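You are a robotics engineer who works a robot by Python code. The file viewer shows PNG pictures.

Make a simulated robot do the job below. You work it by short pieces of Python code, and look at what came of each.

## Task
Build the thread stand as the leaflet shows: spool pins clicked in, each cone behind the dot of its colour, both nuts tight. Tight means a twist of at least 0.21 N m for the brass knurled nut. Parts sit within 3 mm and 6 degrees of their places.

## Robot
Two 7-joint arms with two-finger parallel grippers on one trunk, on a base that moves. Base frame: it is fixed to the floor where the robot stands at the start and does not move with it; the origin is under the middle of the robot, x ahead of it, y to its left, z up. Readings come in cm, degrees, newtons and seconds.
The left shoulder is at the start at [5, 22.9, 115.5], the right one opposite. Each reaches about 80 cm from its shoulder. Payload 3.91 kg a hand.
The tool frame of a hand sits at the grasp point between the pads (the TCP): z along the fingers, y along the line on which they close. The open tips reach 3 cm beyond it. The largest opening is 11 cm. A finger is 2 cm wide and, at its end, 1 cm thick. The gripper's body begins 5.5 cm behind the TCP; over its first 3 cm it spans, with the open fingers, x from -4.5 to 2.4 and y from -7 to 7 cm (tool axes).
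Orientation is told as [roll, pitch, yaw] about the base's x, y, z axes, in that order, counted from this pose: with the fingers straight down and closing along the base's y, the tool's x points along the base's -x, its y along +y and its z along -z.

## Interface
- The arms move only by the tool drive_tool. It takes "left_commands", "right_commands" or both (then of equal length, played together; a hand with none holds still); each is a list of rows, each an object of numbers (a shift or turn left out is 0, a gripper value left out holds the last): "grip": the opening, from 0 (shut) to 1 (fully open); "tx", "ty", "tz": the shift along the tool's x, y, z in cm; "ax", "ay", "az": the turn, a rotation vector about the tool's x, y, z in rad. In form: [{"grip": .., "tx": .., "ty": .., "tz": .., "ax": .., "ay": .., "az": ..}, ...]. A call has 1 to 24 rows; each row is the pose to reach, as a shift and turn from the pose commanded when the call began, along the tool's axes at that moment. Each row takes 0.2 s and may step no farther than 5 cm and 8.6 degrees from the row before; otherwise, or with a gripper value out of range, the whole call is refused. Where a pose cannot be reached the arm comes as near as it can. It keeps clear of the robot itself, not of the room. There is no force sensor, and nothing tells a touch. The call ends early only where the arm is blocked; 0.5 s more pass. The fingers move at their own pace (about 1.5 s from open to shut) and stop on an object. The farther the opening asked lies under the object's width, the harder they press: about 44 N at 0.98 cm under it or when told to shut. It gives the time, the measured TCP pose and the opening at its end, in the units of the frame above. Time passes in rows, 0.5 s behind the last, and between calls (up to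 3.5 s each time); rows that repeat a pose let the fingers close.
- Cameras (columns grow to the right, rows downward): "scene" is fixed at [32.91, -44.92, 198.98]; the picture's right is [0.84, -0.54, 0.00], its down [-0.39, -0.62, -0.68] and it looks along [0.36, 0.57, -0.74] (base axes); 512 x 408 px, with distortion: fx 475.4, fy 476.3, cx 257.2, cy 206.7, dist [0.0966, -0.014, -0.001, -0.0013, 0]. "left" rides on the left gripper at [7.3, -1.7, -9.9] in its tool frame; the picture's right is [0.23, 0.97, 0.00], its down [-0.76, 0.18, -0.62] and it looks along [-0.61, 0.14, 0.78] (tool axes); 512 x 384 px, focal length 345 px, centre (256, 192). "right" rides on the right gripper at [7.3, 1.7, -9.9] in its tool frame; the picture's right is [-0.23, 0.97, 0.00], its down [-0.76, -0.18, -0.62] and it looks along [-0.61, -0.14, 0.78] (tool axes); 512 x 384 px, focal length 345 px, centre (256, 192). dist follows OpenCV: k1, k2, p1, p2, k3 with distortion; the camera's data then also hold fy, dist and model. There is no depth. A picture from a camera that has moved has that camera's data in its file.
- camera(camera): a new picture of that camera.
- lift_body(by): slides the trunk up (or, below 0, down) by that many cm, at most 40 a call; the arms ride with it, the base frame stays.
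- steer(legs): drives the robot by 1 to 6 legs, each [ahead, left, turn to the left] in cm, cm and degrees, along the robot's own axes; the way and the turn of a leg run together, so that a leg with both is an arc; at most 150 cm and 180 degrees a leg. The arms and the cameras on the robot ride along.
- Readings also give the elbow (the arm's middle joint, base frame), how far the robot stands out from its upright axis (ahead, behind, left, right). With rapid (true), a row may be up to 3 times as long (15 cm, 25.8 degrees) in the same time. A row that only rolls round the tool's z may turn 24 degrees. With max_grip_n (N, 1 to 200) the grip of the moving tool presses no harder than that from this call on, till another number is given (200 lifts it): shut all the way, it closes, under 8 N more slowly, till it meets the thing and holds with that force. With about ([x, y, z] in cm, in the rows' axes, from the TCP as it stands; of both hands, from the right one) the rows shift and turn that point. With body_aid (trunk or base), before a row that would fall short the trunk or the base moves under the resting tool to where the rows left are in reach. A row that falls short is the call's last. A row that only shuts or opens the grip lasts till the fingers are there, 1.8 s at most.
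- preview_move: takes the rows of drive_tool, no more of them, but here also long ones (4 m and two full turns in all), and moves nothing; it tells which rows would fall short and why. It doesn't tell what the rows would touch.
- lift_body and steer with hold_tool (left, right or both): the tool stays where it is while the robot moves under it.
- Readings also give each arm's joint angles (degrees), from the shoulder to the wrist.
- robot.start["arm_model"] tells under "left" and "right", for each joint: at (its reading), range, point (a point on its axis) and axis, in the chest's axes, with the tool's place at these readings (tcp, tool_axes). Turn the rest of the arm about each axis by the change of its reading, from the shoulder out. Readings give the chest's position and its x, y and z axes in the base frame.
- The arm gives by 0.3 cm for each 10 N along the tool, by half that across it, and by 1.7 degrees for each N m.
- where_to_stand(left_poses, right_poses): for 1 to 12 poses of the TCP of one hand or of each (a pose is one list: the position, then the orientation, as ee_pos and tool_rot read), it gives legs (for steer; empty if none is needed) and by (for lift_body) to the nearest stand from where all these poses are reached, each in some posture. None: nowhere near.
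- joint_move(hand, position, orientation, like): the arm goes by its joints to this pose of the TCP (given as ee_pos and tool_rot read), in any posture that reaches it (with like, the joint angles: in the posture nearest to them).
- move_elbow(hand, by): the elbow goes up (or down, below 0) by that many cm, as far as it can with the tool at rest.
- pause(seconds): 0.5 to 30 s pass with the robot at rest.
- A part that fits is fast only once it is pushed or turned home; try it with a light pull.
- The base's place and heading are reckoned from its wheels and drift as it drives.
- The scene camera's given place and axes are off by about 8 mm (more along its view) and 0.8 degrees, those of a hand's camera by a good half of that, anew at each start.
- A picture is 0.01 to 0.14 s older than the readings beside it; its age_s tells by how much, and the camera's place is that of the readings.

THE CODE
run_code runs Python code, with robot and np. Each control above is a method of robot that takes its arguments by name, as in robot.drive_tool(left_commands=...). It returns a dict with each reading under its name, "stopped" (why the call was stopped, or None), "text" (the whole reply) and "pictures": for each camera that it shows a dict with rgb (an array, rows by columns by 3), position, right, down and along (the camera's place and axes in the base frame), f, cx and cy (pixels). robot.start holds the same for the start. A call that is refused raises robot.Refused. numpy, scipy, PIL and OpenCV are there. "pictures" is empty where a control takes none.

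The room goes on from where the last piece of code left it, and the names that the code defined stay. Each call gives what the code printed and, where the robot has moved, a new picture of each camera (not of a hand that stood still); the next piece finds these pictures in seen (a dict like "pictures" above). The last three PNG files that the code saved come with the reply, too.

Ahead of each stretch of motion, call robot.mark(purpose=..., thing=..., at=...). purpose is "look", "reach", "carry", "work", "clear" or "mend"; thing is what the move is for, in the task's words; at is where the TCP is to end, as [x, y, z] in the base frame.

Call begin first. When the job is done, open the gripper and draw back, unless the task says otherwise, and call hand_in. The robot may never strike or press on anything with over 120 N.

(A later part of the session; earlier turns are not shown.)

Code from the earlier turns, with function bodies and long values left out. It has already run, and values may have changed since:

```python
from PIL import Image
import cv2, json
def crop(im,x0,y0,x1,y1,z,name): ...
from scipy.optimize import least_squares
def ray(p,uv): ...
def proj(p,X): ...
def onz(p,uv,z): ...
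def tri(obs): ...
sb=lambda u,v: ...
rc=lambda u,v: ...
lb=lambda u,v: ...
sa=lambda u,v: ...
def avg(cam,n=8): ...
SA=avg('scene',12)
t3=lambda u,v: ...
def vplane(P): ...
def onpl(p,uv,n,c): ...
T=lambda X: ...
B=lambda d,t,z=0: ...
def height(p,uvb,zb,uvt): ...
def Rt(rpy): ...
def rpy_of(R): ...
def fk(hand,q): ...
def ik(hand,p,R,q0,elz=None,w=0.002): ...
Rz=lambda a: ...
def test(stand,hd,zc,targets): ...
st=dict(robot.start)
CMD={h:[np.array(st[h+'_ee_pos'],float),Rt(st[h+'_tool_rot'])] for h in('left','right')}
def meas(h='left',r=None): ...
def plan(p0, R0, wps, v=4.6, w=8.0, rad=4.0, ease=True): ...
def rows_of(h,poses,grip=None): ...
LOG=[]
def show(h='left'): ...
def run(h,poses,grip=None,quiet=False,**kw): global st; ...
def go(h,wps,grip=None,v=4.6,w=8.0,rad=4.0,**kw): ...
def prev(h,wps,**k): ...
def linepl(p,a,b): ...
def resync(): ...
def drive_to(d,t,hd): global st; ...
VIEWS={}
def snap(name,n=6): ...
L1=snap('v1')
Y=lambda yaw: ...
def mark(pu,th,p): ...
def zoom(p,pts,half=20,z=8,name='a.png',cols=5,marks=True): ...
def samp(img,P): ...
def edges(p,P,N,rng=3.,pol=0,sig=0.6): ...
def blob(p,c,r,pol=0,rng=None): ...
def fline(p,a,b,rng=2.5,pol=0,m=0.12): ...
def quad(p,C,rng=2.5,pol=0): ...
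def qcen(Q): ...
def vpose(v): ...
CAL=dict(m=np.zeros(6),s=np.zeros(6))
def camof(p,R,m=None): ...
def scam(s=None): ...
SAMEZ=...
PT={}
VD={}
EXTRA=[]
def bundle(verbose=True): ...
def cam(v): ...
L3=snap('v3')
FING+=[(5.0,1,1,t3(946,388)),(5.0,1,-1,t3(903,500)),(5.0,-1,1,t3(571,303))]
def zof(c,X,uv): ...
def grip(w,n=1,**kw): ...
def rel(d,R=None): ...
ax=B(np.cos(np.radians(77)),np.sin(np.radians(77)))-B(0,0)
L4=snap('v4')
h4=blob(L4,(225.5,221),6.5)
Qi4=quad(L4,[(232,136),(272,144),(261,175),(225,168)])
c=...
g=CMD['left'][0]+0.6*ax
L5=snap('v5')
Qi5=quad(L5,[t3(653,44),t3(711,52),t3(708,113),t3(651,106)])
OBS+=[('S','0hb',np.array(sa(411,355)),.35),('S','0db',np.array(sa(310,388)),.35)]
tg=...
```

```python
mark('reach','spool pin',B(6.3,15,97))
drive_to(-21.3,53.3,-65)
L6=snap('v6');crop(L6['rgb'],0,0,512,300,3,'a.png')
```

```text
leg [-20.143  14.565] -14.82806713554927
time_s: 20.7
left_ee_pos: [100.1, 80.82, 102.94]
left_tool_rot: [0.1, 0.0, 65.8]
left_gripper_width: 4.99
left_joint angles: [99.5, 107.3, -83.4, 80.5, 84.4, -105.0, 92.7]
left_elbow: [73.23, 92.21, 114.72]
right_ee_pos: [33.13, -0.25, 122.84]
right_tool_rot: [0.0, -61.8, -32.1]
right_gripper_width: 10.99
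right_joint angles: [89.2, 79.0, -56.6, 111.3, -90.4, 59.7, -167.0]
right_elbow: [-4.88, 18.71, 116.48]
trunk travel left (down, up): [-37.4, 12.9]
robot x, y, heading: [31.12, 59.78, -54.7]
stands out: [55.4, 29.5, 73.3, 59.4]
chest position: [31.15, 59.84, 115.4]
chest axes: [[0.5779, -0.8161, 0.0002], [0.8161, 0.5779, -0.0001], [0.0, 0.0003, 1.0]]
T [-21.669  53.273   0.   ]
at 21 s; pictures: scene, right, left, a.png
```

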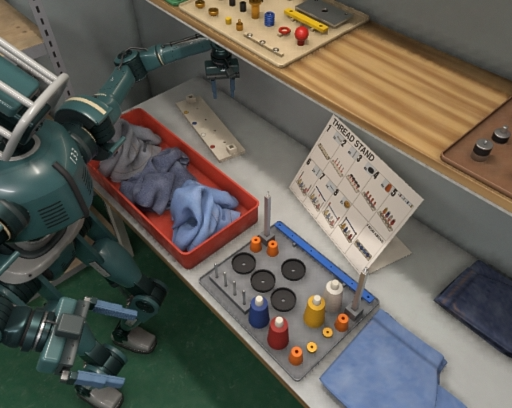

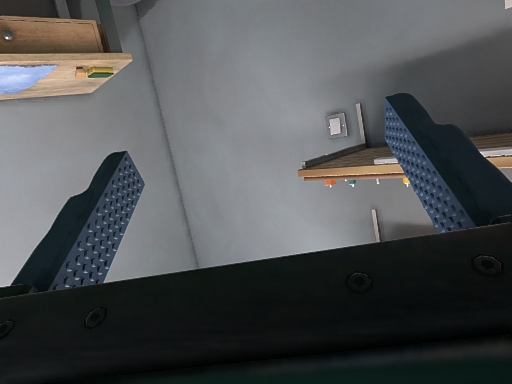

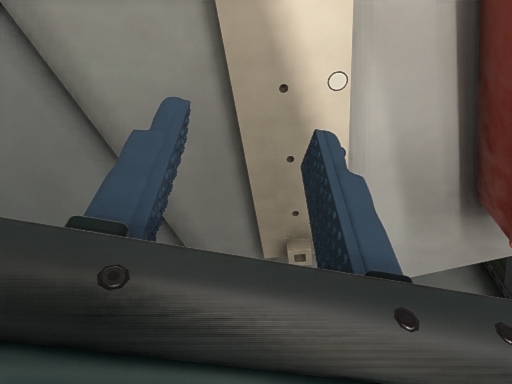

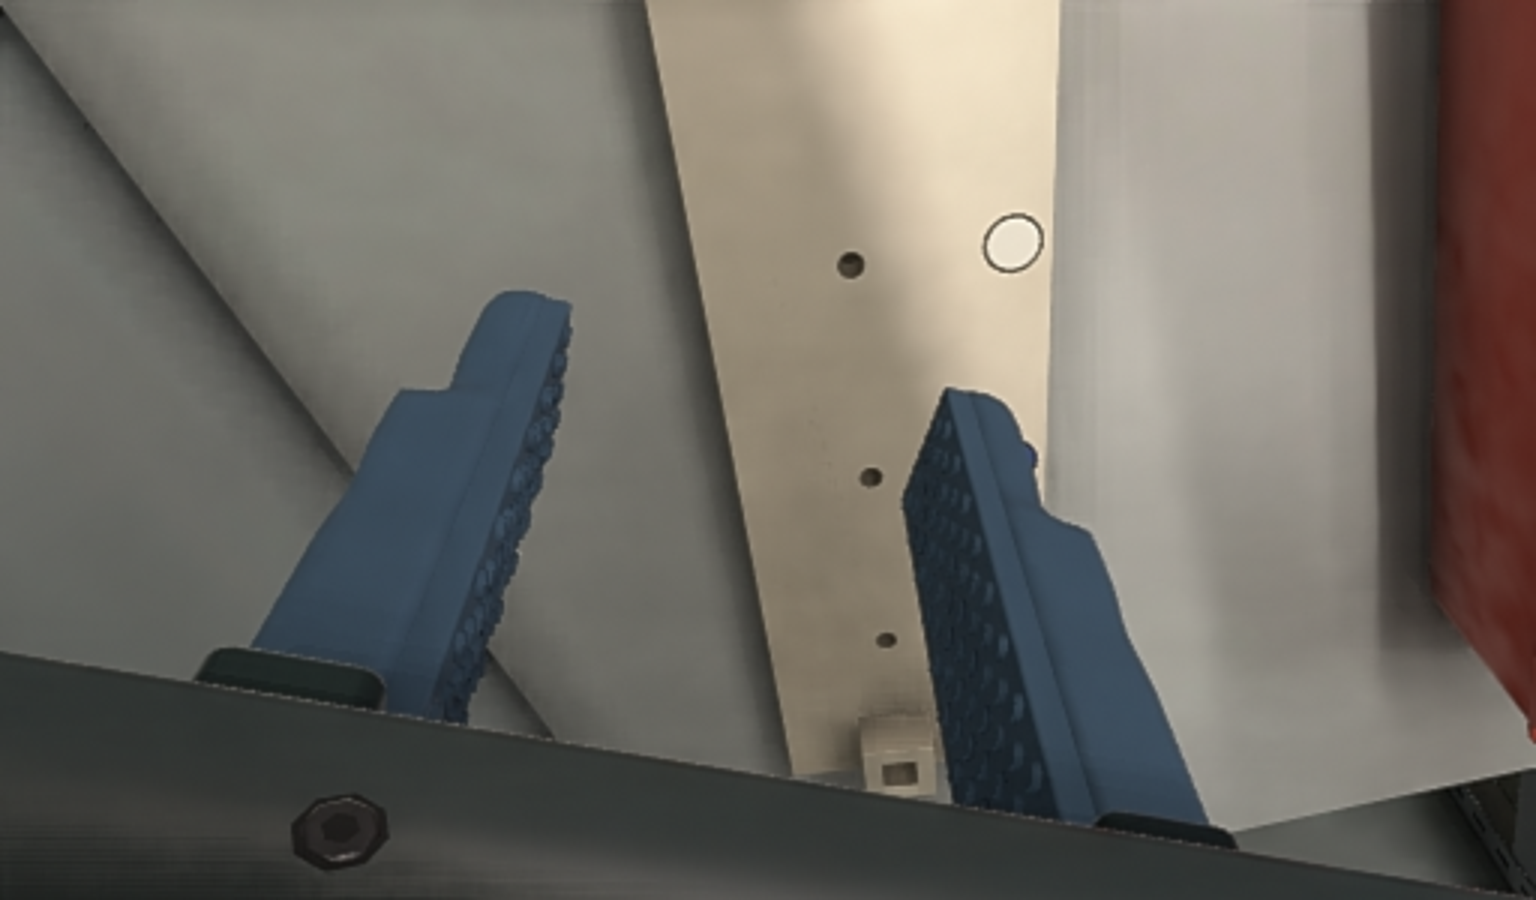

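```python
from scipy.sparse import lil_matrix
STAND=2;SYNC={1:VIEWS['v1']['tcp'].copy(),2:L6['tcp'].copy()}
for v in VIEWS:VIEWS[v]['stand']=1
L6['stand']=2
SP={1:np.zeros(4),2:np.zeros(4)};GP={1:np.zeros(6),2:np.zeros(6)};NOCMD={'v4'}
def snap(name,n=6,free=True):
    p=avg('left',n);p['tcp'],p['R']=meas('left');p['w']=st['left_gripper_width'];p['q']=np.array(st['left_joint angles']);p['cmd']=[CMD['left'][0].copy(),CMD['left'][1].copy()];p['stand']=STAND;VIEWS[name]=p
    if not free:NOCMD.add(name)
    return p
RV=lambda a:cv2.Rodrigues(np.radians(np.asarray(a,float)))[0]
def LG(R): return np.degrees(np.array([R[2,1]-R[1,2],R[0,2]-R[2,0],R[1,0]-R[0,1]])/2)
def o2w(k,p,R,s=None):
    s=SP[k] if s is None else s;Q=RV([0,0,s[3]]);return Q@(p-SYNC[k])+SYNC[k]+s[:3],Q@R
def c2o(k,p,R,g=None):
    g=GP[k] if g is None else g;Q=RV(g[3:]);return Q@(p-SYNC[k])+SYNC[k]+g[:3],Q@R
def c2w(p,R,k=None):
    k=k or STAND;return o2w(k,*c2o(k,p,R))
def w2c(p,R,k=None):
    k=k or STAND;a,Q=c2w(np.zeros(3),np.eye(3),k);return Q.T@(np.asarray(p,float)-a),Q.T@R
def vworld(v,d=None,s=None):
    V=VIEWS[v]
    if 'vp' not in V:V['vp']=vpose(V)
    d=VD.get(v,np.zeros(6)) if d is None else d;p,R=V['vp']
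    return o2w(V['stand'],p+d[:3],RV(d[3:])@R,s)
def cam(v):
    c=camof(*vworld(v));c['rgb']=VIEWS[v]['rgb'];return c
SIGC=np.array([.05,.05,.05,.1,.1,.1])
def bundle(show_pts=()):
    vs=sorted({o[0] for o in OBS}-{'S'});ps=sorted({o[1] for o in OBS});ks=sorted(SP)
    for n in ps:
        if n not in PT:
            ob=[(scam() if o[0]=='S' else cam(o[0]),o[2]) for o in OBS if o[1]==n]
            PT[n]=tri(ob)[0] if len(ob)>1 else onz(*ob[0],83)
    for v in vs:vworld(v)
    blk={'m':CAL['m'],'s':CAL['s'],'f':CAL.get('f',np.array([1.,3,0]))}
    for k in ks:blk['S',k]=SP[k];blk['G',k]=GP[k]
    for v in vs:blk['v',v]=VD.get(v,np.zeros(6))
    for n in ps:blk['p',n]=PT[n]
    F=[]
    for v in ['S']+vs:
        oo=[o for o in OBS if o[0]==v];uv=np.array([o[2] for o in oo],float);sg=np.array([o[3] for o in oo])[:,None];pk=[('p',o[1]) for o in oo]
        if v=='S':F.append((['s']+pk,lambda s,*P,uv=uv,sg=sg:((proj(scam(s),np.array(P))-uv)/sg).ravel(),oo))
        else:
            k=VIEWS[v]['stand']
            F.append((['m',('v',v),('S',k)]+pk,lambda m,d,s,*P,uv=uv,sg=sg,v=v:((proj(camof(*vworld(v,d,s),m),np.array(P))-uv)/sg).ravel(),oo))
            F.append(([('v',v)],lambda d:d/[.045,.045,.045,.08,.08,.08],None))
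            if v not in NOCMD:
                def fc(d,g,v=v,k=k):
                    p,R=VIEWS[v]['vp'];a,Q=c2o(k,*VIEWS[v]['cmd'],g);return np.concatenate([p+d[:3]-a,LG(RV(d[3:])@R@Q.T)])/SIGC
                F.append(([('v',v),('G',k)],fc,None))
    FG=np.array([[w,sy,sx,*uv] for w,sy,sx,uv in FING])
    F.append((['m','f'],lambda m,fg:((proj(camof(np.zeros(3),np.eye(3),m),np.stack([FG[:,2]*fg[0],FG[:,1]*(FG[:,0]/2+fg[2]),0*FG[:,0]+fg[1]],1))-FG[:,3:])/.8).ravel(),None))
    F+=[(['m'],lambda m:m/.35,None),(['s'],lambda s:s/[1.2,1.2,1.2,.8,.8,.8],None),(['f'],lambda f:(f-[1,3,0])/[.15,.05,.1],None)]
    for k in ks:F+=[([('S',k)],(lambda s:s/1e-3) if k==1 else (lambda s:s/[1,1,.02,.6]),None),([('G',k)],lambda g:g/.15,None)]
    for g in SAMEZ:
        g=[n for n in g if n in ps]
        if len(g)>1:F.append(([('p',n) for n in g],lambda *P:(np.array(P)[:,2]-np.array(P)[:,2].mean())/.015,None))
    for g,fn in EXTRA:
        if all(n in ps for n in g):F.append(([('p',n) for n in g],lambda *P,fn=fn:np.atleast_1d(fn(*P)),None))
    ix={};n=0
    for k,b in blk.items():ix[k]=np.arange(n,n+len(b));n+=len(b)
    x=np.concatenate(list(blk.values()))
    for it in range(6):
        H=np.eye(n)*1e-4;gr=np.zeros(n);cost=0;big=[]
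        for keys,fn,oo in F:
            a=[x[ix[k]].copy() for k in keys];r=fn(*a);J=[]
            for b in a:
                for j in range(len(b)):
                    b[j]+=1e-5;J.append((fn(*a)-r)/1e-5);b[j]-=1e-5
            J=np.array(J).T;w=1/np.sqrt(1+(r/2.5)**2) if oo else np.ones(len(r));I=np.concatenate([ix[k] for k in keys])
            np.add.at(H,(I[:,None],I[None,:]),J.T@(w[:,None]*J));np.add.at(gr,I,J.T@(w*r));cost+=(w*r*r).sum()
            if oo:big+=[(o[0],o[1],(e*o[3]).round(1)) for o,e in zip(oo,r.reshape(-1,2)) if np.linalg.norm(e)>3]
        dx=-np.linalg.solve(H,gr);x=x+dx
        if np.abs(dx).max()<2e-3:break
    sd=np.sqrt(np.diag(np.linalg.inv(H)))
    CAL['m'],CAL['s'],CAL['f']=x[ix['m']],x[ix['s']],x[ix['f']]
    for k in ks:SP[k]=x[ix['S',k]];GP[k]=x[ix['G',k]]
    for v in vs:VD[v]=x[ix['v',v]]
    for q in ps:PT[q]=x[ix['p',q]]
    print('chi2 %.0f nobs %d'%(cost,len(OBS)),'m',CAL['m'],'sd',sd[ix['m']],'big',big);print('stand',SP[STAND],'G',GP[STAND])
    for q in show_pts:print(q,T(PT[q]),sd[ix['p',q]])
for n,uv,r,pol in[('0hw',t3(850,265),4.3,0),('0hb',t3(871,477),3.5,0),('0hy',t3(886,640),2.8,0)]:
    b=blob(L6,uv,r,pol);OBS.append(('v6',n,b[0],.3))
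Q=quad(L6,[t3(882,762),t3(917,762),t3(917,786),t3(882,786)],rng=2)
OBS+=[('v6','0sockL',qcen(Q),.5),('S','0sockL',np.array(sa(274,152)),.5),('S','0hy',np.array(sa(336,257)),.4)]
OBS.append(('v6','0dw',blob(L6,t3(1013,243),8.5,1)[0],.5))
SAMEZ[3]+=['0hy'];SAMEZ[4]+=['0sockL']
EXTRA+=[(['0hr','0hw','0hb'],lambda a,b,c:(a+c-2*b)[:2]/.01),(['0hw','0hb','0hy'],lambda a,b,c:(a+c-2*b)[:2]/.01),(['0sock','0sockL','0hr','0hy'],lambda a,b,c,d:(a+b-c-d)[:2]/.01)]
bundle(['0sock','0hr','0hw','0hb','0hy','0sockL'])
def W(d,t,z,yaw): return w2c(B(d,t,z),Y(yaw))
wp=[W(30,48,106,15),W(10,22,104,-20),W(6.3,15,97,-25)]
prev('left',wp)
```

```text
chi2 37 nobs 86 m [-0.157  0.295  0.091  0.105 -0.218 -0.459] sd [0.06  0.044 0.101 0.129 0.138 0.14 ] big []
stand [-0.023  0.093  0.001 -0.026] G [-0.025 -0.     0.027 -0.034 -0.017 -0.045]
0sock [46.112 54.424 83.814] [0.034 0.073 0.137]
0hr [47.412 60.052 81.628] [0.042 0.091 0.138]
0hw [49.195 67.808 81.634] [0.056 0.116 0.139]
0hb [50.978 75.563 81.63 ] [0.076 0.146 0.139]
0hy [52.762 83.318 81.632] [0.1   0.178 0.139]
0sockL [54.063 88.946 83.813] [0.114 0.206 0.137]
17 rows
every row is in reach
at 21 s; pictures: scene
```

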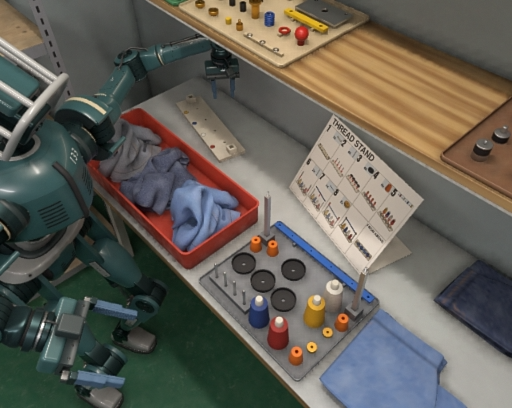

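```python
mark('reach','spool pin',wp[-1][0])
go('left',wp,grip=2.6,rad=8)
L7=snap('v7');crop(L7['rgb'],0,0,512,300,3,'a.png')
```

```text
left t 24.6 pos [65.37 27.01 96.94] rpy [0.3, -0.2, -14.9] w 2.61 dev [-0.207  0.033 -0.011] q [ 87.  28. -86.  96.  88. -94. 108.] elbT [ 25.  38. 114.] stop None
at 25 s; pictures: scene, left, a.png
```

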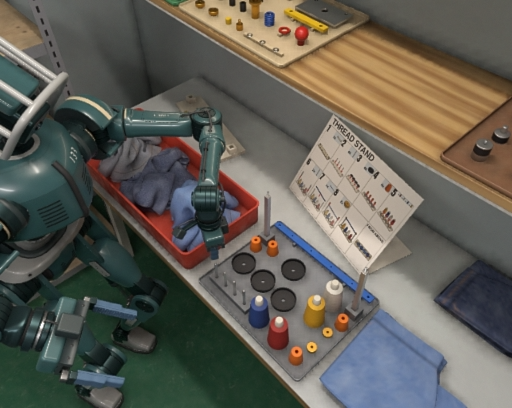

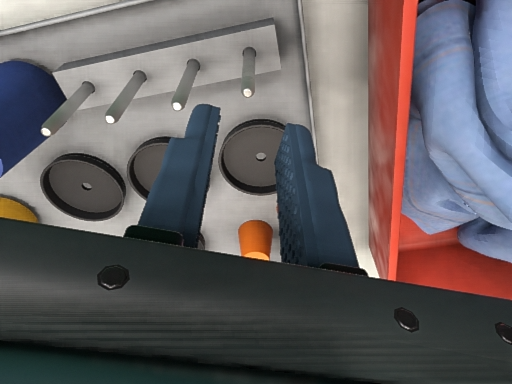

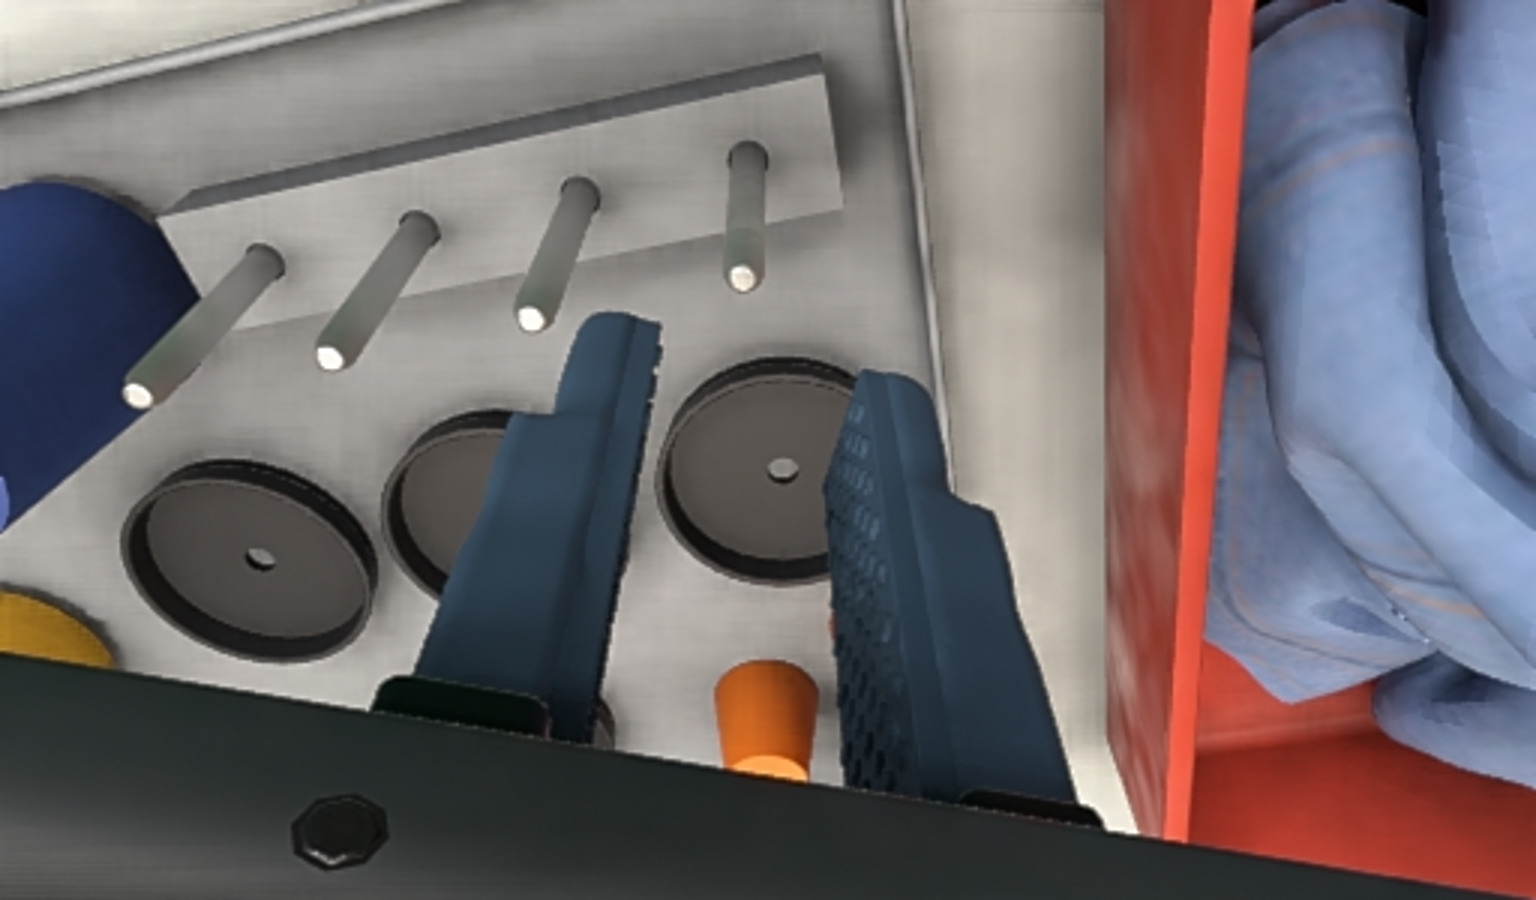

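```python
tops=[t3(742,277),t3(531,318),t3(329,357),t3(138,395)];bases=[t3(748,160),t3(580,195),t3(419,229),t3(264,262)]
zoom(L7,tops+bases,half=14,z=12,cols=4)
bt=[blob(L7,t,3.9,pol=-1,rng=1.5) for t in tops];print(bt)
zoom(L1,[t3(185,34)],half=14,z=12,name='b.png')
```

```text
[(array([247.5  ,  92.683]), np.float64(3.9495463726867257)), (array([177.05 , 106.349]), np.float64(3.8902274589558985)), (array([109.975, 119.475]), np.float64(3.8495892224384054)), (array([ 45.825, 131.943]), np.float64(4.10709151819046))]
at 25 s; pictures: a.png, b.png
```

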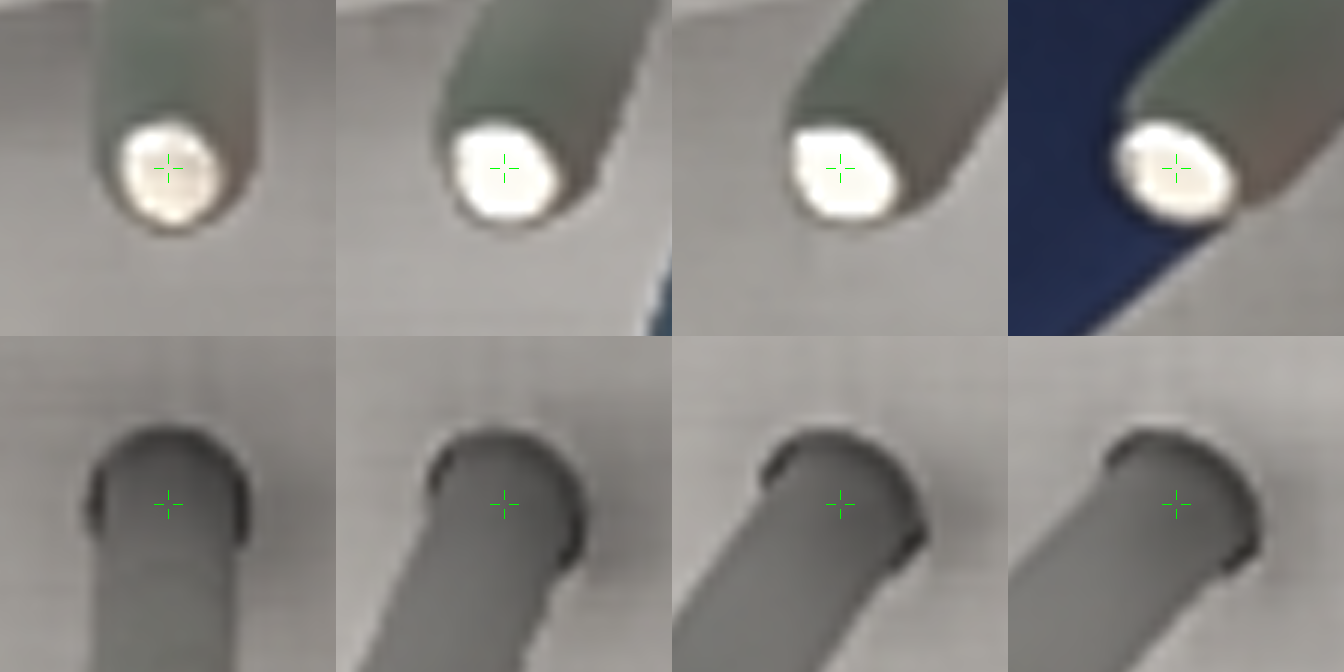

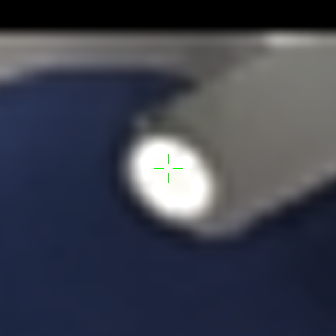

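```python
def circ(c,X,r,a0=0,a1=360,pol=0,rng=2.5,fixr=False,mask=None,R=None,n=72,dbg=None):
    # horizontal circle at height X[2]; angle 0 = side towards the camera
    X=np.array(X,float);R=np.eye(3) if R is None else R
    e=R.T@(c['position']-X);e[2]=0;e/=np.linalg.norm(e);e2=np.array([-e[1],e[0],0])
    th=np.radians(np.linspace(a0,a1,n,endpoint=False));U=(np.cos(th)[:,None]*e+np.sin(th)[:,None]*e2)@R.T;V=(-np.sin(th)[:,None]*e+np.cos(th)[:,None]*e2)@R.T
    for it in range(4):
        P=proj(c,X+r*U);Tn=proj(c,X+r*U+1e-3*V)-P;N=np.stack([Tn[:,1],-Tn[:,0]],1);N/=np.linalg.norm(N,axis=1)[:,None]
        N*=np.sign(((P-proj(c,X))*N).sum(1))[:,None]
        E,g=edges(c,P,N,rng if it<2 else min(rng,1.5),pol);ok=(g>0.25*np.median(g[g>0]))&(P[:,0]>3)&(P[:,0]<509)&(P[:,1]>3)
        if mask is not None:ok&=mask(P)
        f=lambda k:((proj(c,X+R@[k[0],k[1],0]+(r if fixr else k[2])*U)-E)*N).sum(1)[ok]
        k=least_squares(f,[0,0,r],loss='soft_l1',f_scale=.15).x;res=f(k);X=X+R@[k[0],k[1],0];r=r if fixr else k[2]
    if dbg is not None:dbg.append(E[ok])
    return X,r,np.median(np.abs(res)),ok.sum()
def overlay(c,ptsets,cen,half=30,z=10,name='a.png'):
    u,v=cen;M=np.float32([[z,0,-(u-half)*z+z/2-.5],[0,z,-(v-half)*z+z/2-.5]])
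    im=cv2.warpAffine(c['rgb'],M,(2*half*z,2*half*z),flags=cv2.INTER_CUBIC).copy()
    cols=[(0,255,0),(255,0,0),(0,160,255),(255,0,255),(255,255,0)]
    for i,P in enumerate(ptsets):
        for q in np.atleast_2d(P):cv2.circle(im,(int((q[0]-u+half)*z),int((q[1]-v+half)*z)),1,cols[i%5],-1)
    if name:Image.fromarray(im).save(name)
    return im
def ring(X,r,n=48,R=None):
    th=np.linspace(0,2*np.pi,n,endpoint=False);U=np.stack([np.cos(th),np.sin(th),0*th],1)
    return np.asarray(X)+r*(U if R is None else U@R.T)
OBS[:]=[o for o in OBS if not(o[0]=='v1' and o[1]=='pin4')]
OBS.append(('v1','pin4',blob(L1,t3(185,34)+np.array([.2,.7]),3.5,-1,1.5)[0],.3))
sc=lambda u,v:np.array([205+u/10,245+v/10])
for i,uv in enumerate([sc(104,189),sc(198,275),sc(292,366)]):OBS.append(('S',f'pin{i+1}',uv,.4))
for i in range(4):OBS.append(('v7',f'pin{i+1}',bt[i][0],.3))
SAMEZ.append([f'pin{i}' for i in(1,2,3,4)])
c=cam('v7')
for i in range(4):
    X,r,e,n=circ(c,onz(c,bases[i],82.5),.37,-100,100,pol=1,rng=2);print(T(X),r,e,n);OBS.append(('v7',f'rk{i+1}',proj(c,X),.4));PT[f'rk{i+1}']=X
    EXTRA.append(([f'rk{i+1}',f'pin{i+1}'],lambda a,b:(a-b)[:2]/.05))
SAMEZ.append([f'rk{i}' for i in(1,2,3,4)])
OBS+=[('v7','dish1',blob(L7,t3(783,469),4.6,pol=0)[0],1.),('v7','dish3',blob(L7,t3(261,558),4.2)[0],1.)]
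FING+=[(2.61,1,1,t3(861,370)),(2.61,1,-1,t3(824,487)),(2.61,-1,1,t3(662,323))]
bundle([f'{a}{i}' for a in('pin','rk') for i in(1,2,3,4)]+['dish1'])
c=cam('v7')
l1=fline(L7,(241.5,85),(243.3,60),rng=2);l2=fline(L7,(254.8,85),(255,60),rng=2)
for y in(62,85):
    w=-(l2[1]*y+l2[2])/l2[0]+(l1[1]*y+l1[2])/l1[0];print(w)
    zz=least_squares(lambda z:proj(c,[*PT['pin1'][:2],z[0]])[1]-y,[85]).x[0];print('dia',w/345*np.dot([*PT['pin1'][:2],zz]-c['position'],c['along']),zz)
```

```text
[ 6.341 14.912 82.5  ] 0.47480884418245123 0.06666724246750108 72
[ 6.332 10.923 82.5  ] 0.4802836691373953 0.0693987005047655 72
[ 6.31   6.949 82.5  ] 0.47541830114431965 0.0509443271683266 72
[ 6.298  2.968 82.5  ] 0.4759987405275248 0.04847877133194639 72
chi2 52 nobs 99 m [-0.166  0.296  0.122  0.102 -0.225 -0.479] sd [0.05  0.038 0.084 0.113 0.127 0.13 ] big []
stand [-0.021  0.107  0.001  0.009] G [-0.056 -0.004  0.05   0.027 -0.082 -0.152]
pin1 [ 6.403 14.876 88.91 ] [0.069 0.07  0.211]
pin2 [ 6.398 10.891 88.909] [0.073 0.063 0.211]
pin3 [ 6.396  6.895 88.909] [0.078 0.083 0.211]
pin4 [ 6.389  2.876 88.909] [0.08  0.114 0.21 ]
rk1 [ 6.406 14.88  82.376] [0.075 0.075 0.284]
rk2 [ 6.403 10.881 82.376] [0.079 0.068 0.284]
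rk3 [ 6.391  6.889 82.376] [0.084 0.087 0.284]
rk4 [ 6.387  2.884 82.375] [0.089 0.119 0.284]
dish1 [15.91  13.883 80.56 ] [0.093 0.074 0.246]
12.364497829485884
dia 0.8018136944291578 84.00839868281409
12.910005628983185
dia 0.7255700559327405 87.84732850093484
at 25 s; pictures: none, as the robot has not moved
```

```python
def Wp(X,yaw,z=None,R=None):
    X=np.array(X,float)
    if z is not None:X[2]=z
    return w2c(X,Y(yaw) if R is None else R)
def intool(v,X):
    p,R=vworld(v);return R.T@(np.asarray(X)-p)
g=Wp(PT['pin1'],-25,89.0)
mark('reach','spool pin',g[0])
go('left',[g],grip=2.6,v=3.5)
L8=snap('v8');crop(L8['rgb'],100,0,400,260,4,'a.png')
c=cam('v8');print([proj(c,PT[n]) for n in('pin1','pin2','pin3','rk1','rk2','rk3')])
```

```text
left t 25.9 pos [65.64 26.9  89.06] rpy [-0.2, -0.1, -14.8] w 2.61 dev [-0.141  0.091  0.036] q [ 80.  28. -91.  94.  81. -85. 106.] elbT [ 25.  39. 110.] stop None
[array([245.831, 174.214]), array([140.625, 191.045]), array([ 43.34 , 206.674]), array([249.777,  97.942]), array([174.214, 112.263]), array([102.94 , 125.599])]
at 26 s; pictures: scene, left, a.png
```

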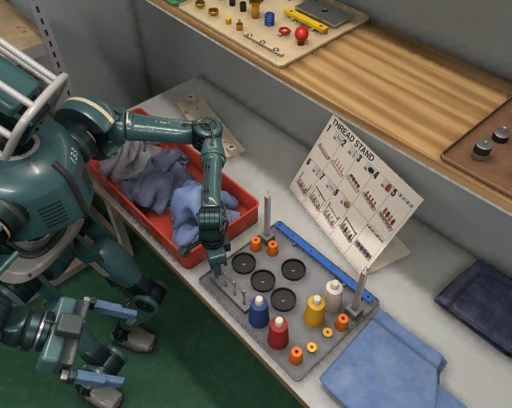

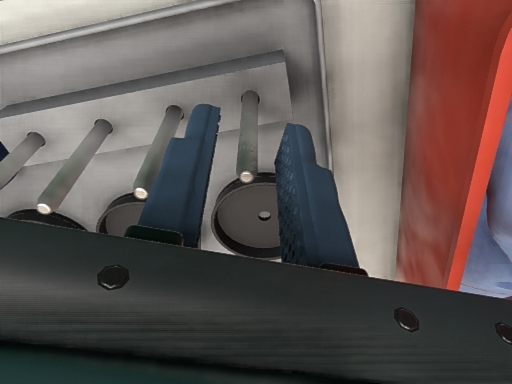

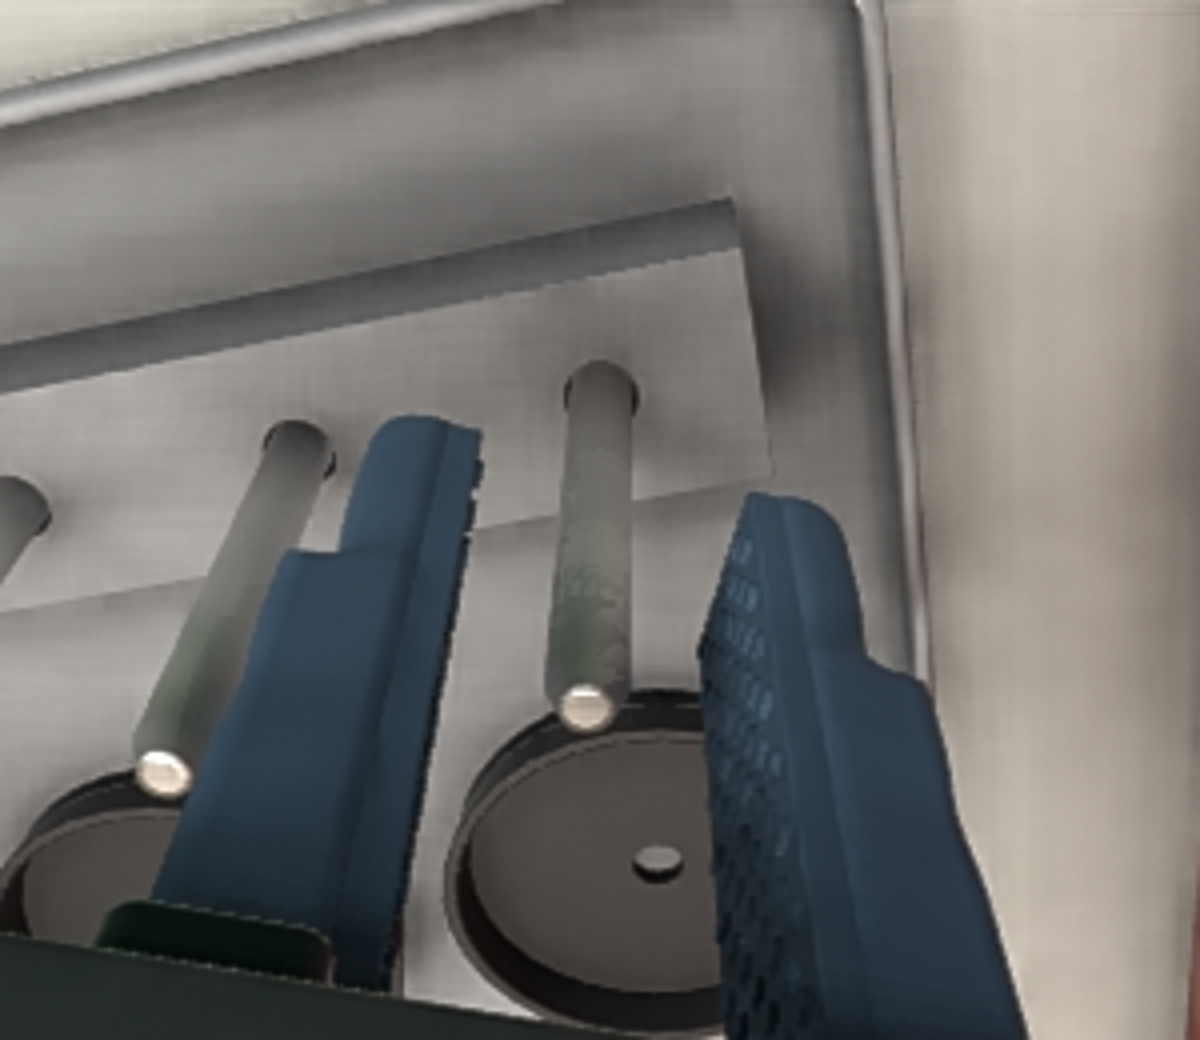

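```python
def addc(v,n,r,a0=0,a1=360,pol=0,rng=2.5,sg=.3,guess=None,**k):
    c=cam(v);X=PT[n] if guess is None else onz(c,guess,PT[n][2])
    X,r,e,m=circ(c,X,r,a0,a1,pol,rng,**k);print(n,'T',T(X),'r %.3f res %.2f n %d'%(r,e,m))
    OBS[:]=[o for o in OBS if not(o[0]==v and o[1]==n)];OBS.append((v,n,proj(c,X),sg));return X,r
for n,gs in[('pin1',(246.6,177)),('pin2',(141,193.3)),('pin3',(43.5,208.5))]:addc('v8',n,.235,pol=-1,rng=1.5,guess=gs)
for n in('rk1','rk2','rk3'):addc('v8',n,.475,-100,100,pol=1)
bundle(['pin1','pin2','pin3','pin4','rk1','0hr'])
print(intool('v8',PT['pin1']),intool('v8',PT['rk1']))
```

```text
pin1 T [ 6.531 14.87  88.91 ] r 0.226 res 0.13 n 72
pin2 T [ 6.502 10.848 88.909] r 0.244 res 0.15 n 68
pin3 T [ 6.498  6.834 88.909] r 0.261 res 0.12 n 66
rk1 T [ 6.493 14.889 82.376] r 0.479 res 0.08 n 72
rk2 T [ 6.49  10.882 82.376] r 0.482 res 0.07 n 69
rk3 T [ 6.475  6.88  82.376] r 0.477 res 0.07 n 72
chi2 60 nobs 105 m [-0.161  0.308  0.123  0.139 -0.24  -0.457] sd [0.048 0.036 0.084 0.104 0.118 0.128] big []
stand [-0.033  0.106  0.001  0.035] G [-0.029  0.021  0.046 -0.022 -0.093 -0.159]
pin1 [ 6.408 14.865 89.016] [0.067 0.064 0.127]
pin2 [ 6.392 10.893 89.013] [0.07  0.059 0.127]
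pin3 [ 6.392  6.922 89.011] [0.075 0.068 0.126]
pin4 [ 6.391  2.915 89.012] [0.078 0.078 0.127]
rk1 [ 6.412 14.871 82.484] [0.071 0.066 0.169]
0hr [47.421 60.081 81.577] [0.039 0.072 0.117]
[ 0.037 -0.054  0.031] [ 0.042 -0.026  6.563]
at 26 s; pictures: none, as the robot has not moved
```

```python
grip(0,max_grip_n=44)
L9=snap('v9',free=False)
def carry_path(X0,yaw0,X1,yaw1,zup,zc=106.5,R0=None,R1=None):
    a=T(X0);b=T(X1)
    return [Wp(X0,yaw0,zup),W(a[0]+2,max(a[1],14)+4,104,yaw0),W(17,33,zc,(2*yaw0+yaw1)/3),W(b[0]-13,b[1]-14,zc-2,yaw1),Wp(X1+[0,0,3],yaw1),Wp(X1,yaw1)]
hov=PT['0hy'].copy();hov[2]=92.8
wp=carry_path(PT['pin1'],-25,hov,-13,95)
prev('left',wp,rad=6)
```

```text
left t 26.7 pos [65.65 26.89 89.05] rpy [-0.2, -0.1, -14.8] w 0.64 dev [-0.131  0.081  0.026] q [ 80.  28. -91.  94.  81. -85. 106.] elbT [ 25.  39. 110.] stop None
24 rows
every row is in reach
at 27 s; pictures: scene, left
```

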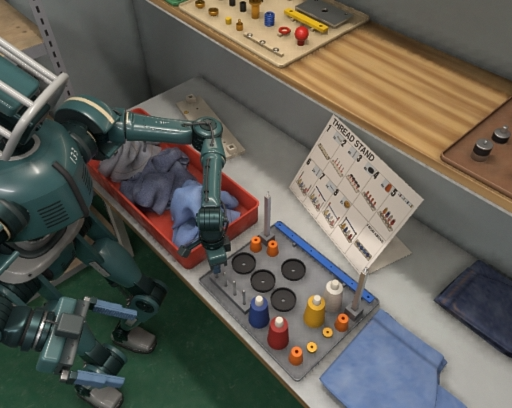

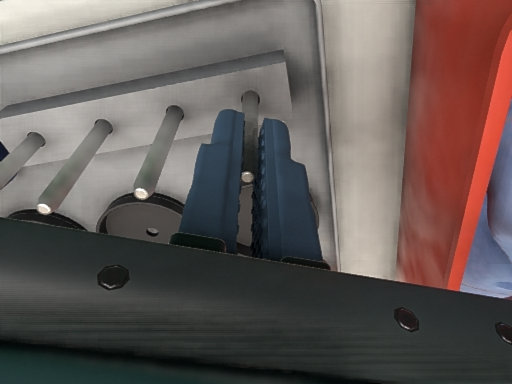

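```python
wp=carry_path(PT['pin1'],-25,hov,-13,96.5)
ps=plan(*CMD['left'],wp,v=4.85,rad=6);print(len(ps),[(p-CMD['left'][0]).round(2) for p,R in ps[:3]])
mark('carry','spool pin',wp[-1][0])
run('left',ps,0)
L10=snap('v10');crop(L10['rgb'],150,20,350,220,6,'a.png')
```

```text
23 [array([-0. , -0. ,  2.1]), array([0.07, 0.29, 6.67]), array([ 0.55,  1.93, 10.85])]
left t 31.8 pos [ 99.08 102.66  92.92] rpy [-0.1, 0.1, -2.8] w 0.64 dev [0.079 0.109 0.157] q [ 89. 114. -99.  48.  97. -83. -15.] elbT [ 23.  80. 115.] stop None
at 32 s; pictures: scene, left, a.png
```

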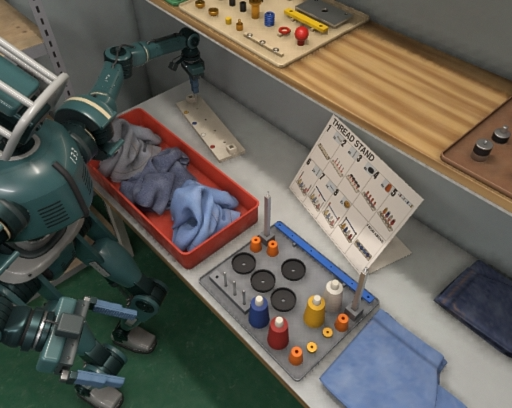

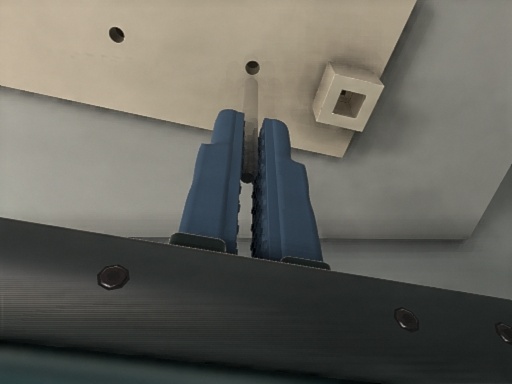

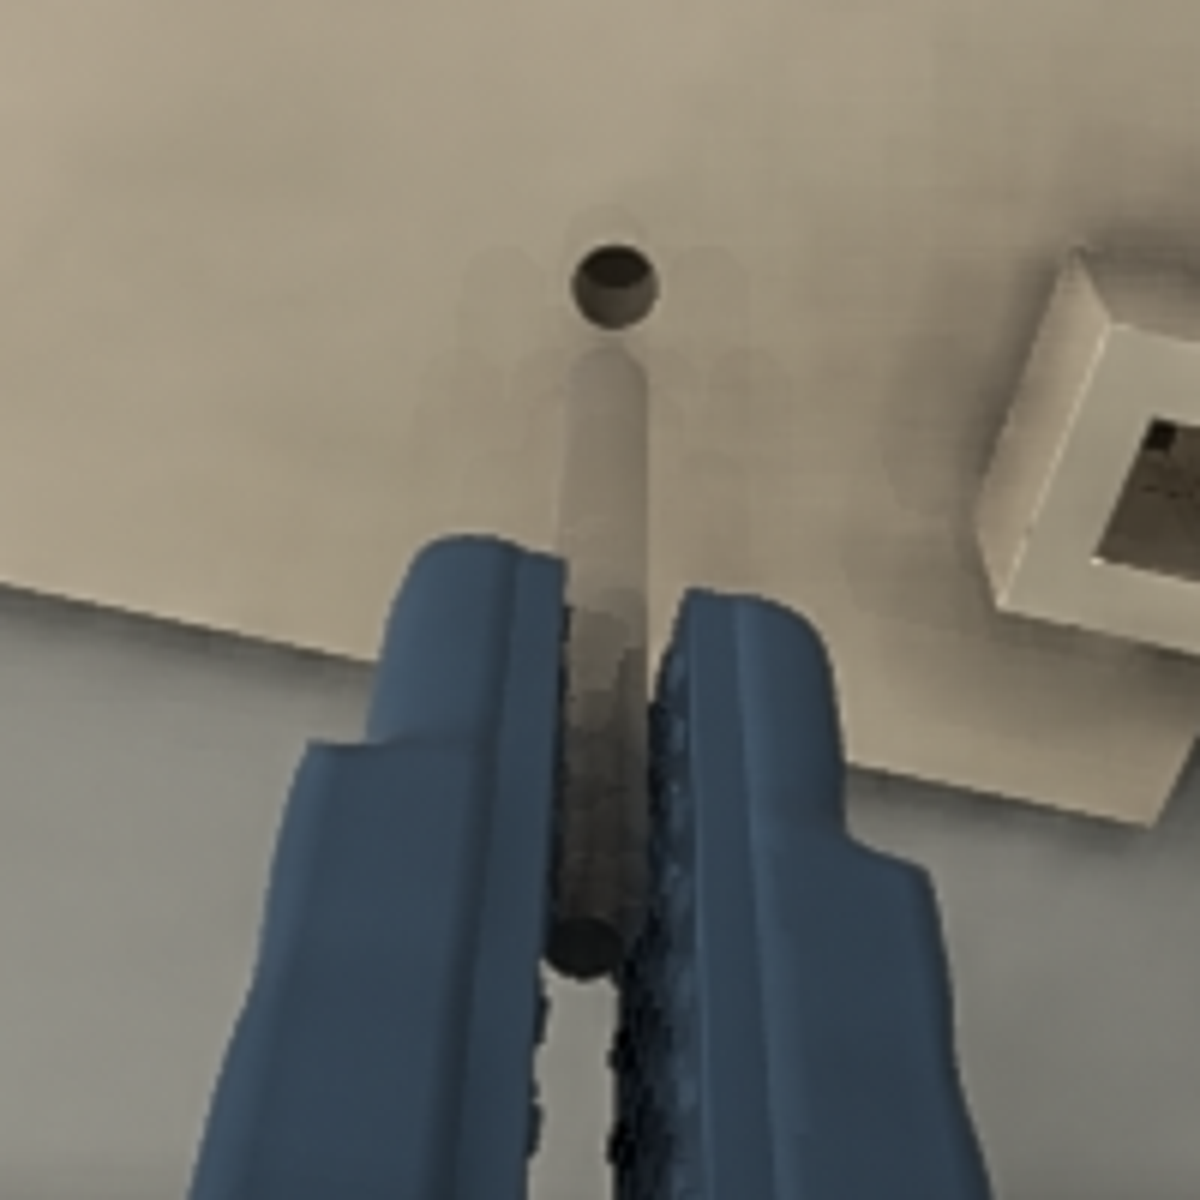

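```python
addc('v10','0hy',.36,pol=1,guess=(252.5,67.7));addc('v10','0hb',.36,pol=1,guess=(116.5,34.5))
Q=quad(L10,[(341.7,89.7),(365.5,95),(357,118),(332.2,113.3)]);OBS.append(('v10','0sockL',qcen(Q),.3))
bundle(['0hr','0hw','0hb','0hy','0sockL'])
print('hole in tool',intool('v10',PT['0hy']))
def enh(p,cen,half=25,z=16,name='a.png',lo=1,hi=99,pts=()):
    u,v=cen;M=np.float32([[z,0,-(u-half)*z+z/2-.5],[0,z,-(v-half)*z+z/2-.5]])
    im=cv2.warpAffine(p['rgb'].astype(np.float32),M,(2*half*z,2*half*z),flags=cv2.INTER_CUBIC)
    a,b=np.percentile(im,lo,axis=(0,1)),np.percentile(im,hi,axis=(0,1));im=np.clip((im-a)/(b-a)*255,0,255).astype(np.uint8).copy()
    cols=[(0,255,0),(255,0,0),(0,160,255),(255,0,255)]
    for i,P in enumerate(pts):
        for q in np.atleast_2d(P):cv2.circle(im,(int((q[0]-u+half)*z),int((q[1]-v+half)*z)),1,cols[i%4],-1)
    if name:Image.fromarray(im).save(name)
    return im
L10b=avg('left',20)
CT=lambda p=None:dict(camof(np.zeros(3),np.eye(3)),rgb=None if p is None else p['rgb'])
ct=CT(L10b)
a=enh(L10b,(251.5,82),half=20,z=16,name=None,lo=12,hi=99)
b=enh(L10b,(251.5,82),half=20,z=16,name=None,lo=12,hi=99,pts=[proj(ct,ring([.04,0,7.1],.4)),proj(ct,ring([.04,0,8.5],.3))])
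Image.fromarray(np.hstack([a,b])).save('a.png')
```

```text
0hy T [52.739 83.59  81.581] r 0.423 res 0.06 n 72
0hb T [50.939 75.774 81.579] r 0.421 res 0.05 n 72
chi2 68 nobs 108 m [-0.156  0.292  0.152  0.089 -0.321 -0.497] sd [0.043 0.028 0.078 0.082 0.091 0.098] big []
stand [-0.018  0.083 -0.001  0.032] G [-0.049  0.063  0.065  0.008 -0.065 -0.13 ]
0hr [47.418 60.126 81.545] [0.034 0.046 0.087]
0hw [49.204 67.918 81.549] [0.042 0.049 0.087]
0hb [50.99  75.711 81.545] [0.056 0.058 0.086]
0hy [52.776 83.506 81.548] [0.073 0.069 0.087]
0sockL [54.075 89.158 83.73 ] [0.083 0.079 0.087]
hole in tool [-0.021  0.046 11.297]
at 32 s; pictures: a.png
```

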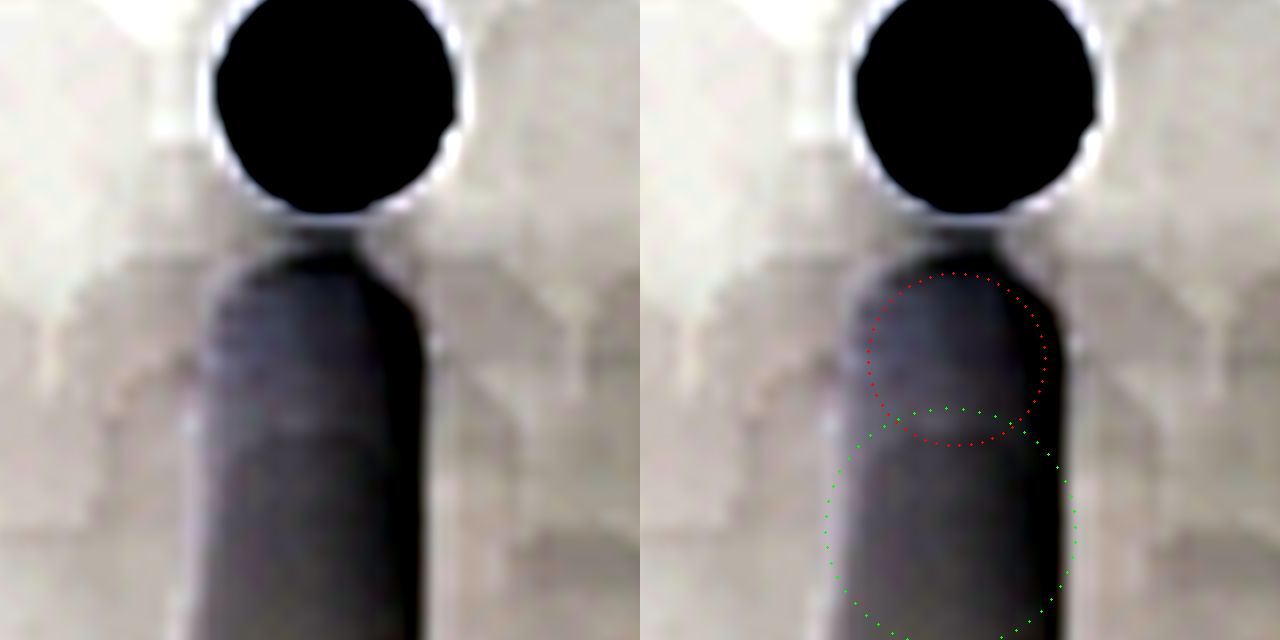

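```python
def held_world(v,pt):
    p,R=vworld(v);return p+R@np.asarray(pt,float)
def wvec(d): 
    return w2c(np.asarray(d,float),np.eye(3))[0]-w2c(np.zeros(3),np.eye(3))[0]
tip=np.array([.04,0,8.5]);e=wvec(PT['0hy']-held_world('v10',tip));print(e)
mark('work','spool pin',CMD['left'][0]+e-[0,0,.7])
ps=[rel([e[0],e[1],e[2]*.45]),rel([e[0],e[1],e[2]+.4]),rel(e+[0,0,0.]),rel(e-[0,0,.35]),rel(e-[0,0,.7])]
run('left',ps,0)
L11=snap('v11',free=False)
def loc(v,feats,quiet=False):
    # tool pose in the plate's frame from the picture: shift only (tilt from the readings)
    V=VIEWS[v];p,R=vworld(v)
    f=lambda d:np.concatenate([proj(camof(p+d,R),PT[n])-uv for n,uv in feats])
    r=least_squares(f,np.zeros(3));
    if not quiet:print('loc',T(p+r.x),'vs reading',r.x,'vs cmd',p+r.x-c2w(*V['cmd'],V['stand'])[0],'res',r.fun.round(2))
    return p+r.x,R
crop(L11['rgb'],50,20,420,220,4,'a.png')
```

```text
[ 0.055  0.043 -2.797]
left t 33.0 pos [ 98.91 102.51  90.17] rpy [0.2, -0.4, -2.7] w 0.64 dev [-0.146 -0.084  0.904] q [  93.  113. -107.   46.   99.  -79.  -15.] elbT [ 23.  80. 114.] stop None
at 33 s; pictures: scene, left, a.png
```

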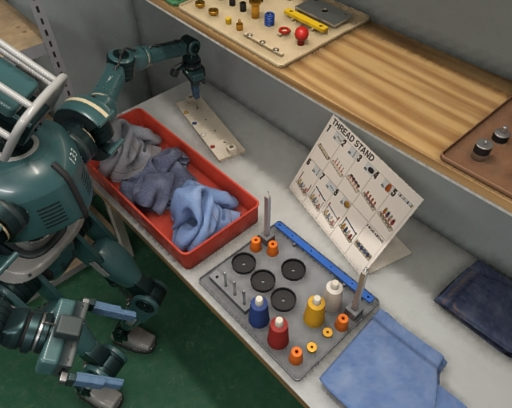

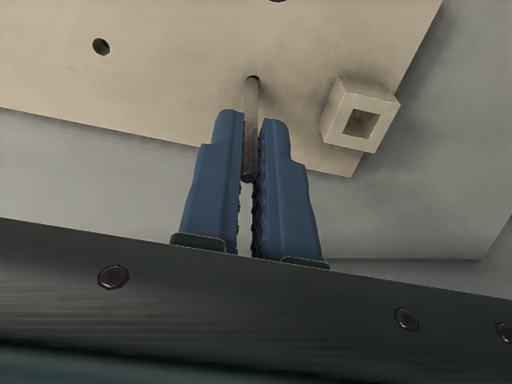

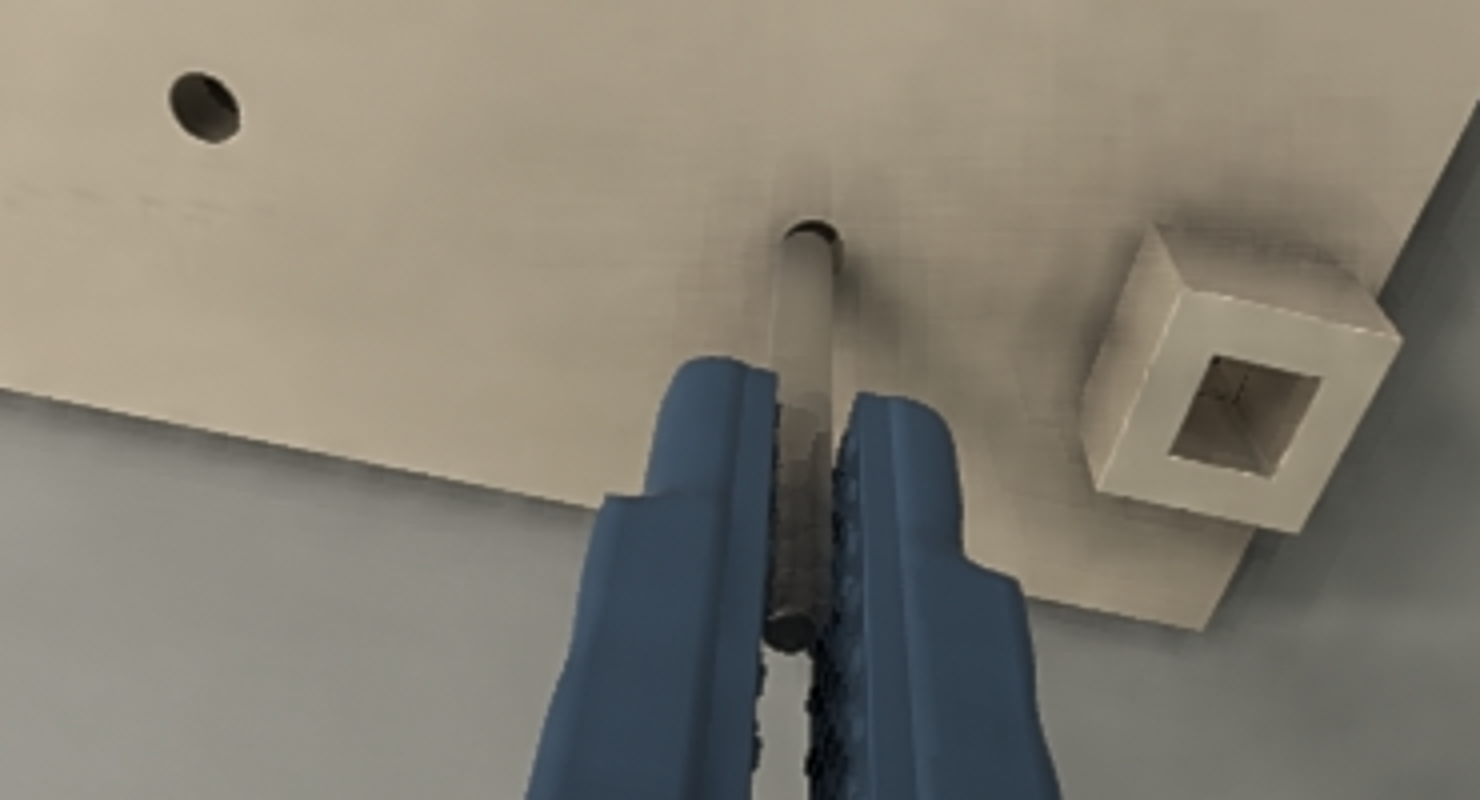

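```python
L11b=avg('left',16);L11['rgb']=L11b['rgb']
addc('v11','0hb',.42,pol=1,guess=(101,46.7))
Q=quad(L11,[(353.2,108.5),(380.7,114.5),(368.2,139.5),(342.2,134)]);OBS.append(('v11','0sockL',qcen(Q),.3))
addc('v11','0hy',.423,-110,50,pol=1,guess=(253.3,82.7),fixr=True,rng=1.5)
bundle(['0hy'])
print('hole in tool',intool('v11',PT['0hy']),VD['v11'])
ct=CT(L11);h=intool('v11',PT['0hy'])
a=enh(L11,(252,84),half=16,z=20,name=None,lo=1,hi=99)
b=enh(L11,(252,84),half=16,z=20,name=None,lo=1,hi=99,pts=[proj(ct,ring([.04,0,h[2]],.4)),proj(ct,ring(h,.423))])
Image.fromarray(np.hstack([a,b])).save('a.png')
print(T(vworld('v11')[0]),T(c2w(*CMD['left'])[0]),rpy_of(vworld('v11')[1]),rpy_of(vworld('v10')[1]))
print(st['chest position'],LOG[-2]['chest position'],st['chest axes'],LOG[-2]['chest axes'])
```

```text
0hb T [50.875 75.718 81.545] r 0.425 res 0.08 n 72
0hy T [52.657 83.503 81.548] r 0.423 res 0.05 n 72
chi2 72 nobs 111 m [-0.167  0.283  0.159  0.065 -0.295 -0.532] sd [0.043 0.027 0.078 0.08  0.088 0.095] big []
stand [-0.002  0.085 -0.001  0.021] G [-0.066  0.064  0.059  0.006 -0.056 -0.117]
0hy [52.753 83.508 81.532] [0.071 0.065 0.083]
hole in tool [0.088 0.092 8.679] [ 0.059  0.011  0.012  0.009 -0.024 -0.003]
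[52.743 83.389 90.211] [52.822 83.44  89.325] [ 0.167 -0.468 -2.709] [ 0.001  0.121 -2.724]
[31.03, 59.65, 115.48] [31.24, 59.87, 115.44] [[0.5778, -0.8162, 0.0002], [0.8162, 0.5778, 0.0027], [-0.0023, -0.0014, 1.0]] [[0.5777, -0.8162, 0.0], [0.8162, 0.5777, 0.0], [0.0, 0.0, 1.0]]
at 33 s; pictures: a.png
```

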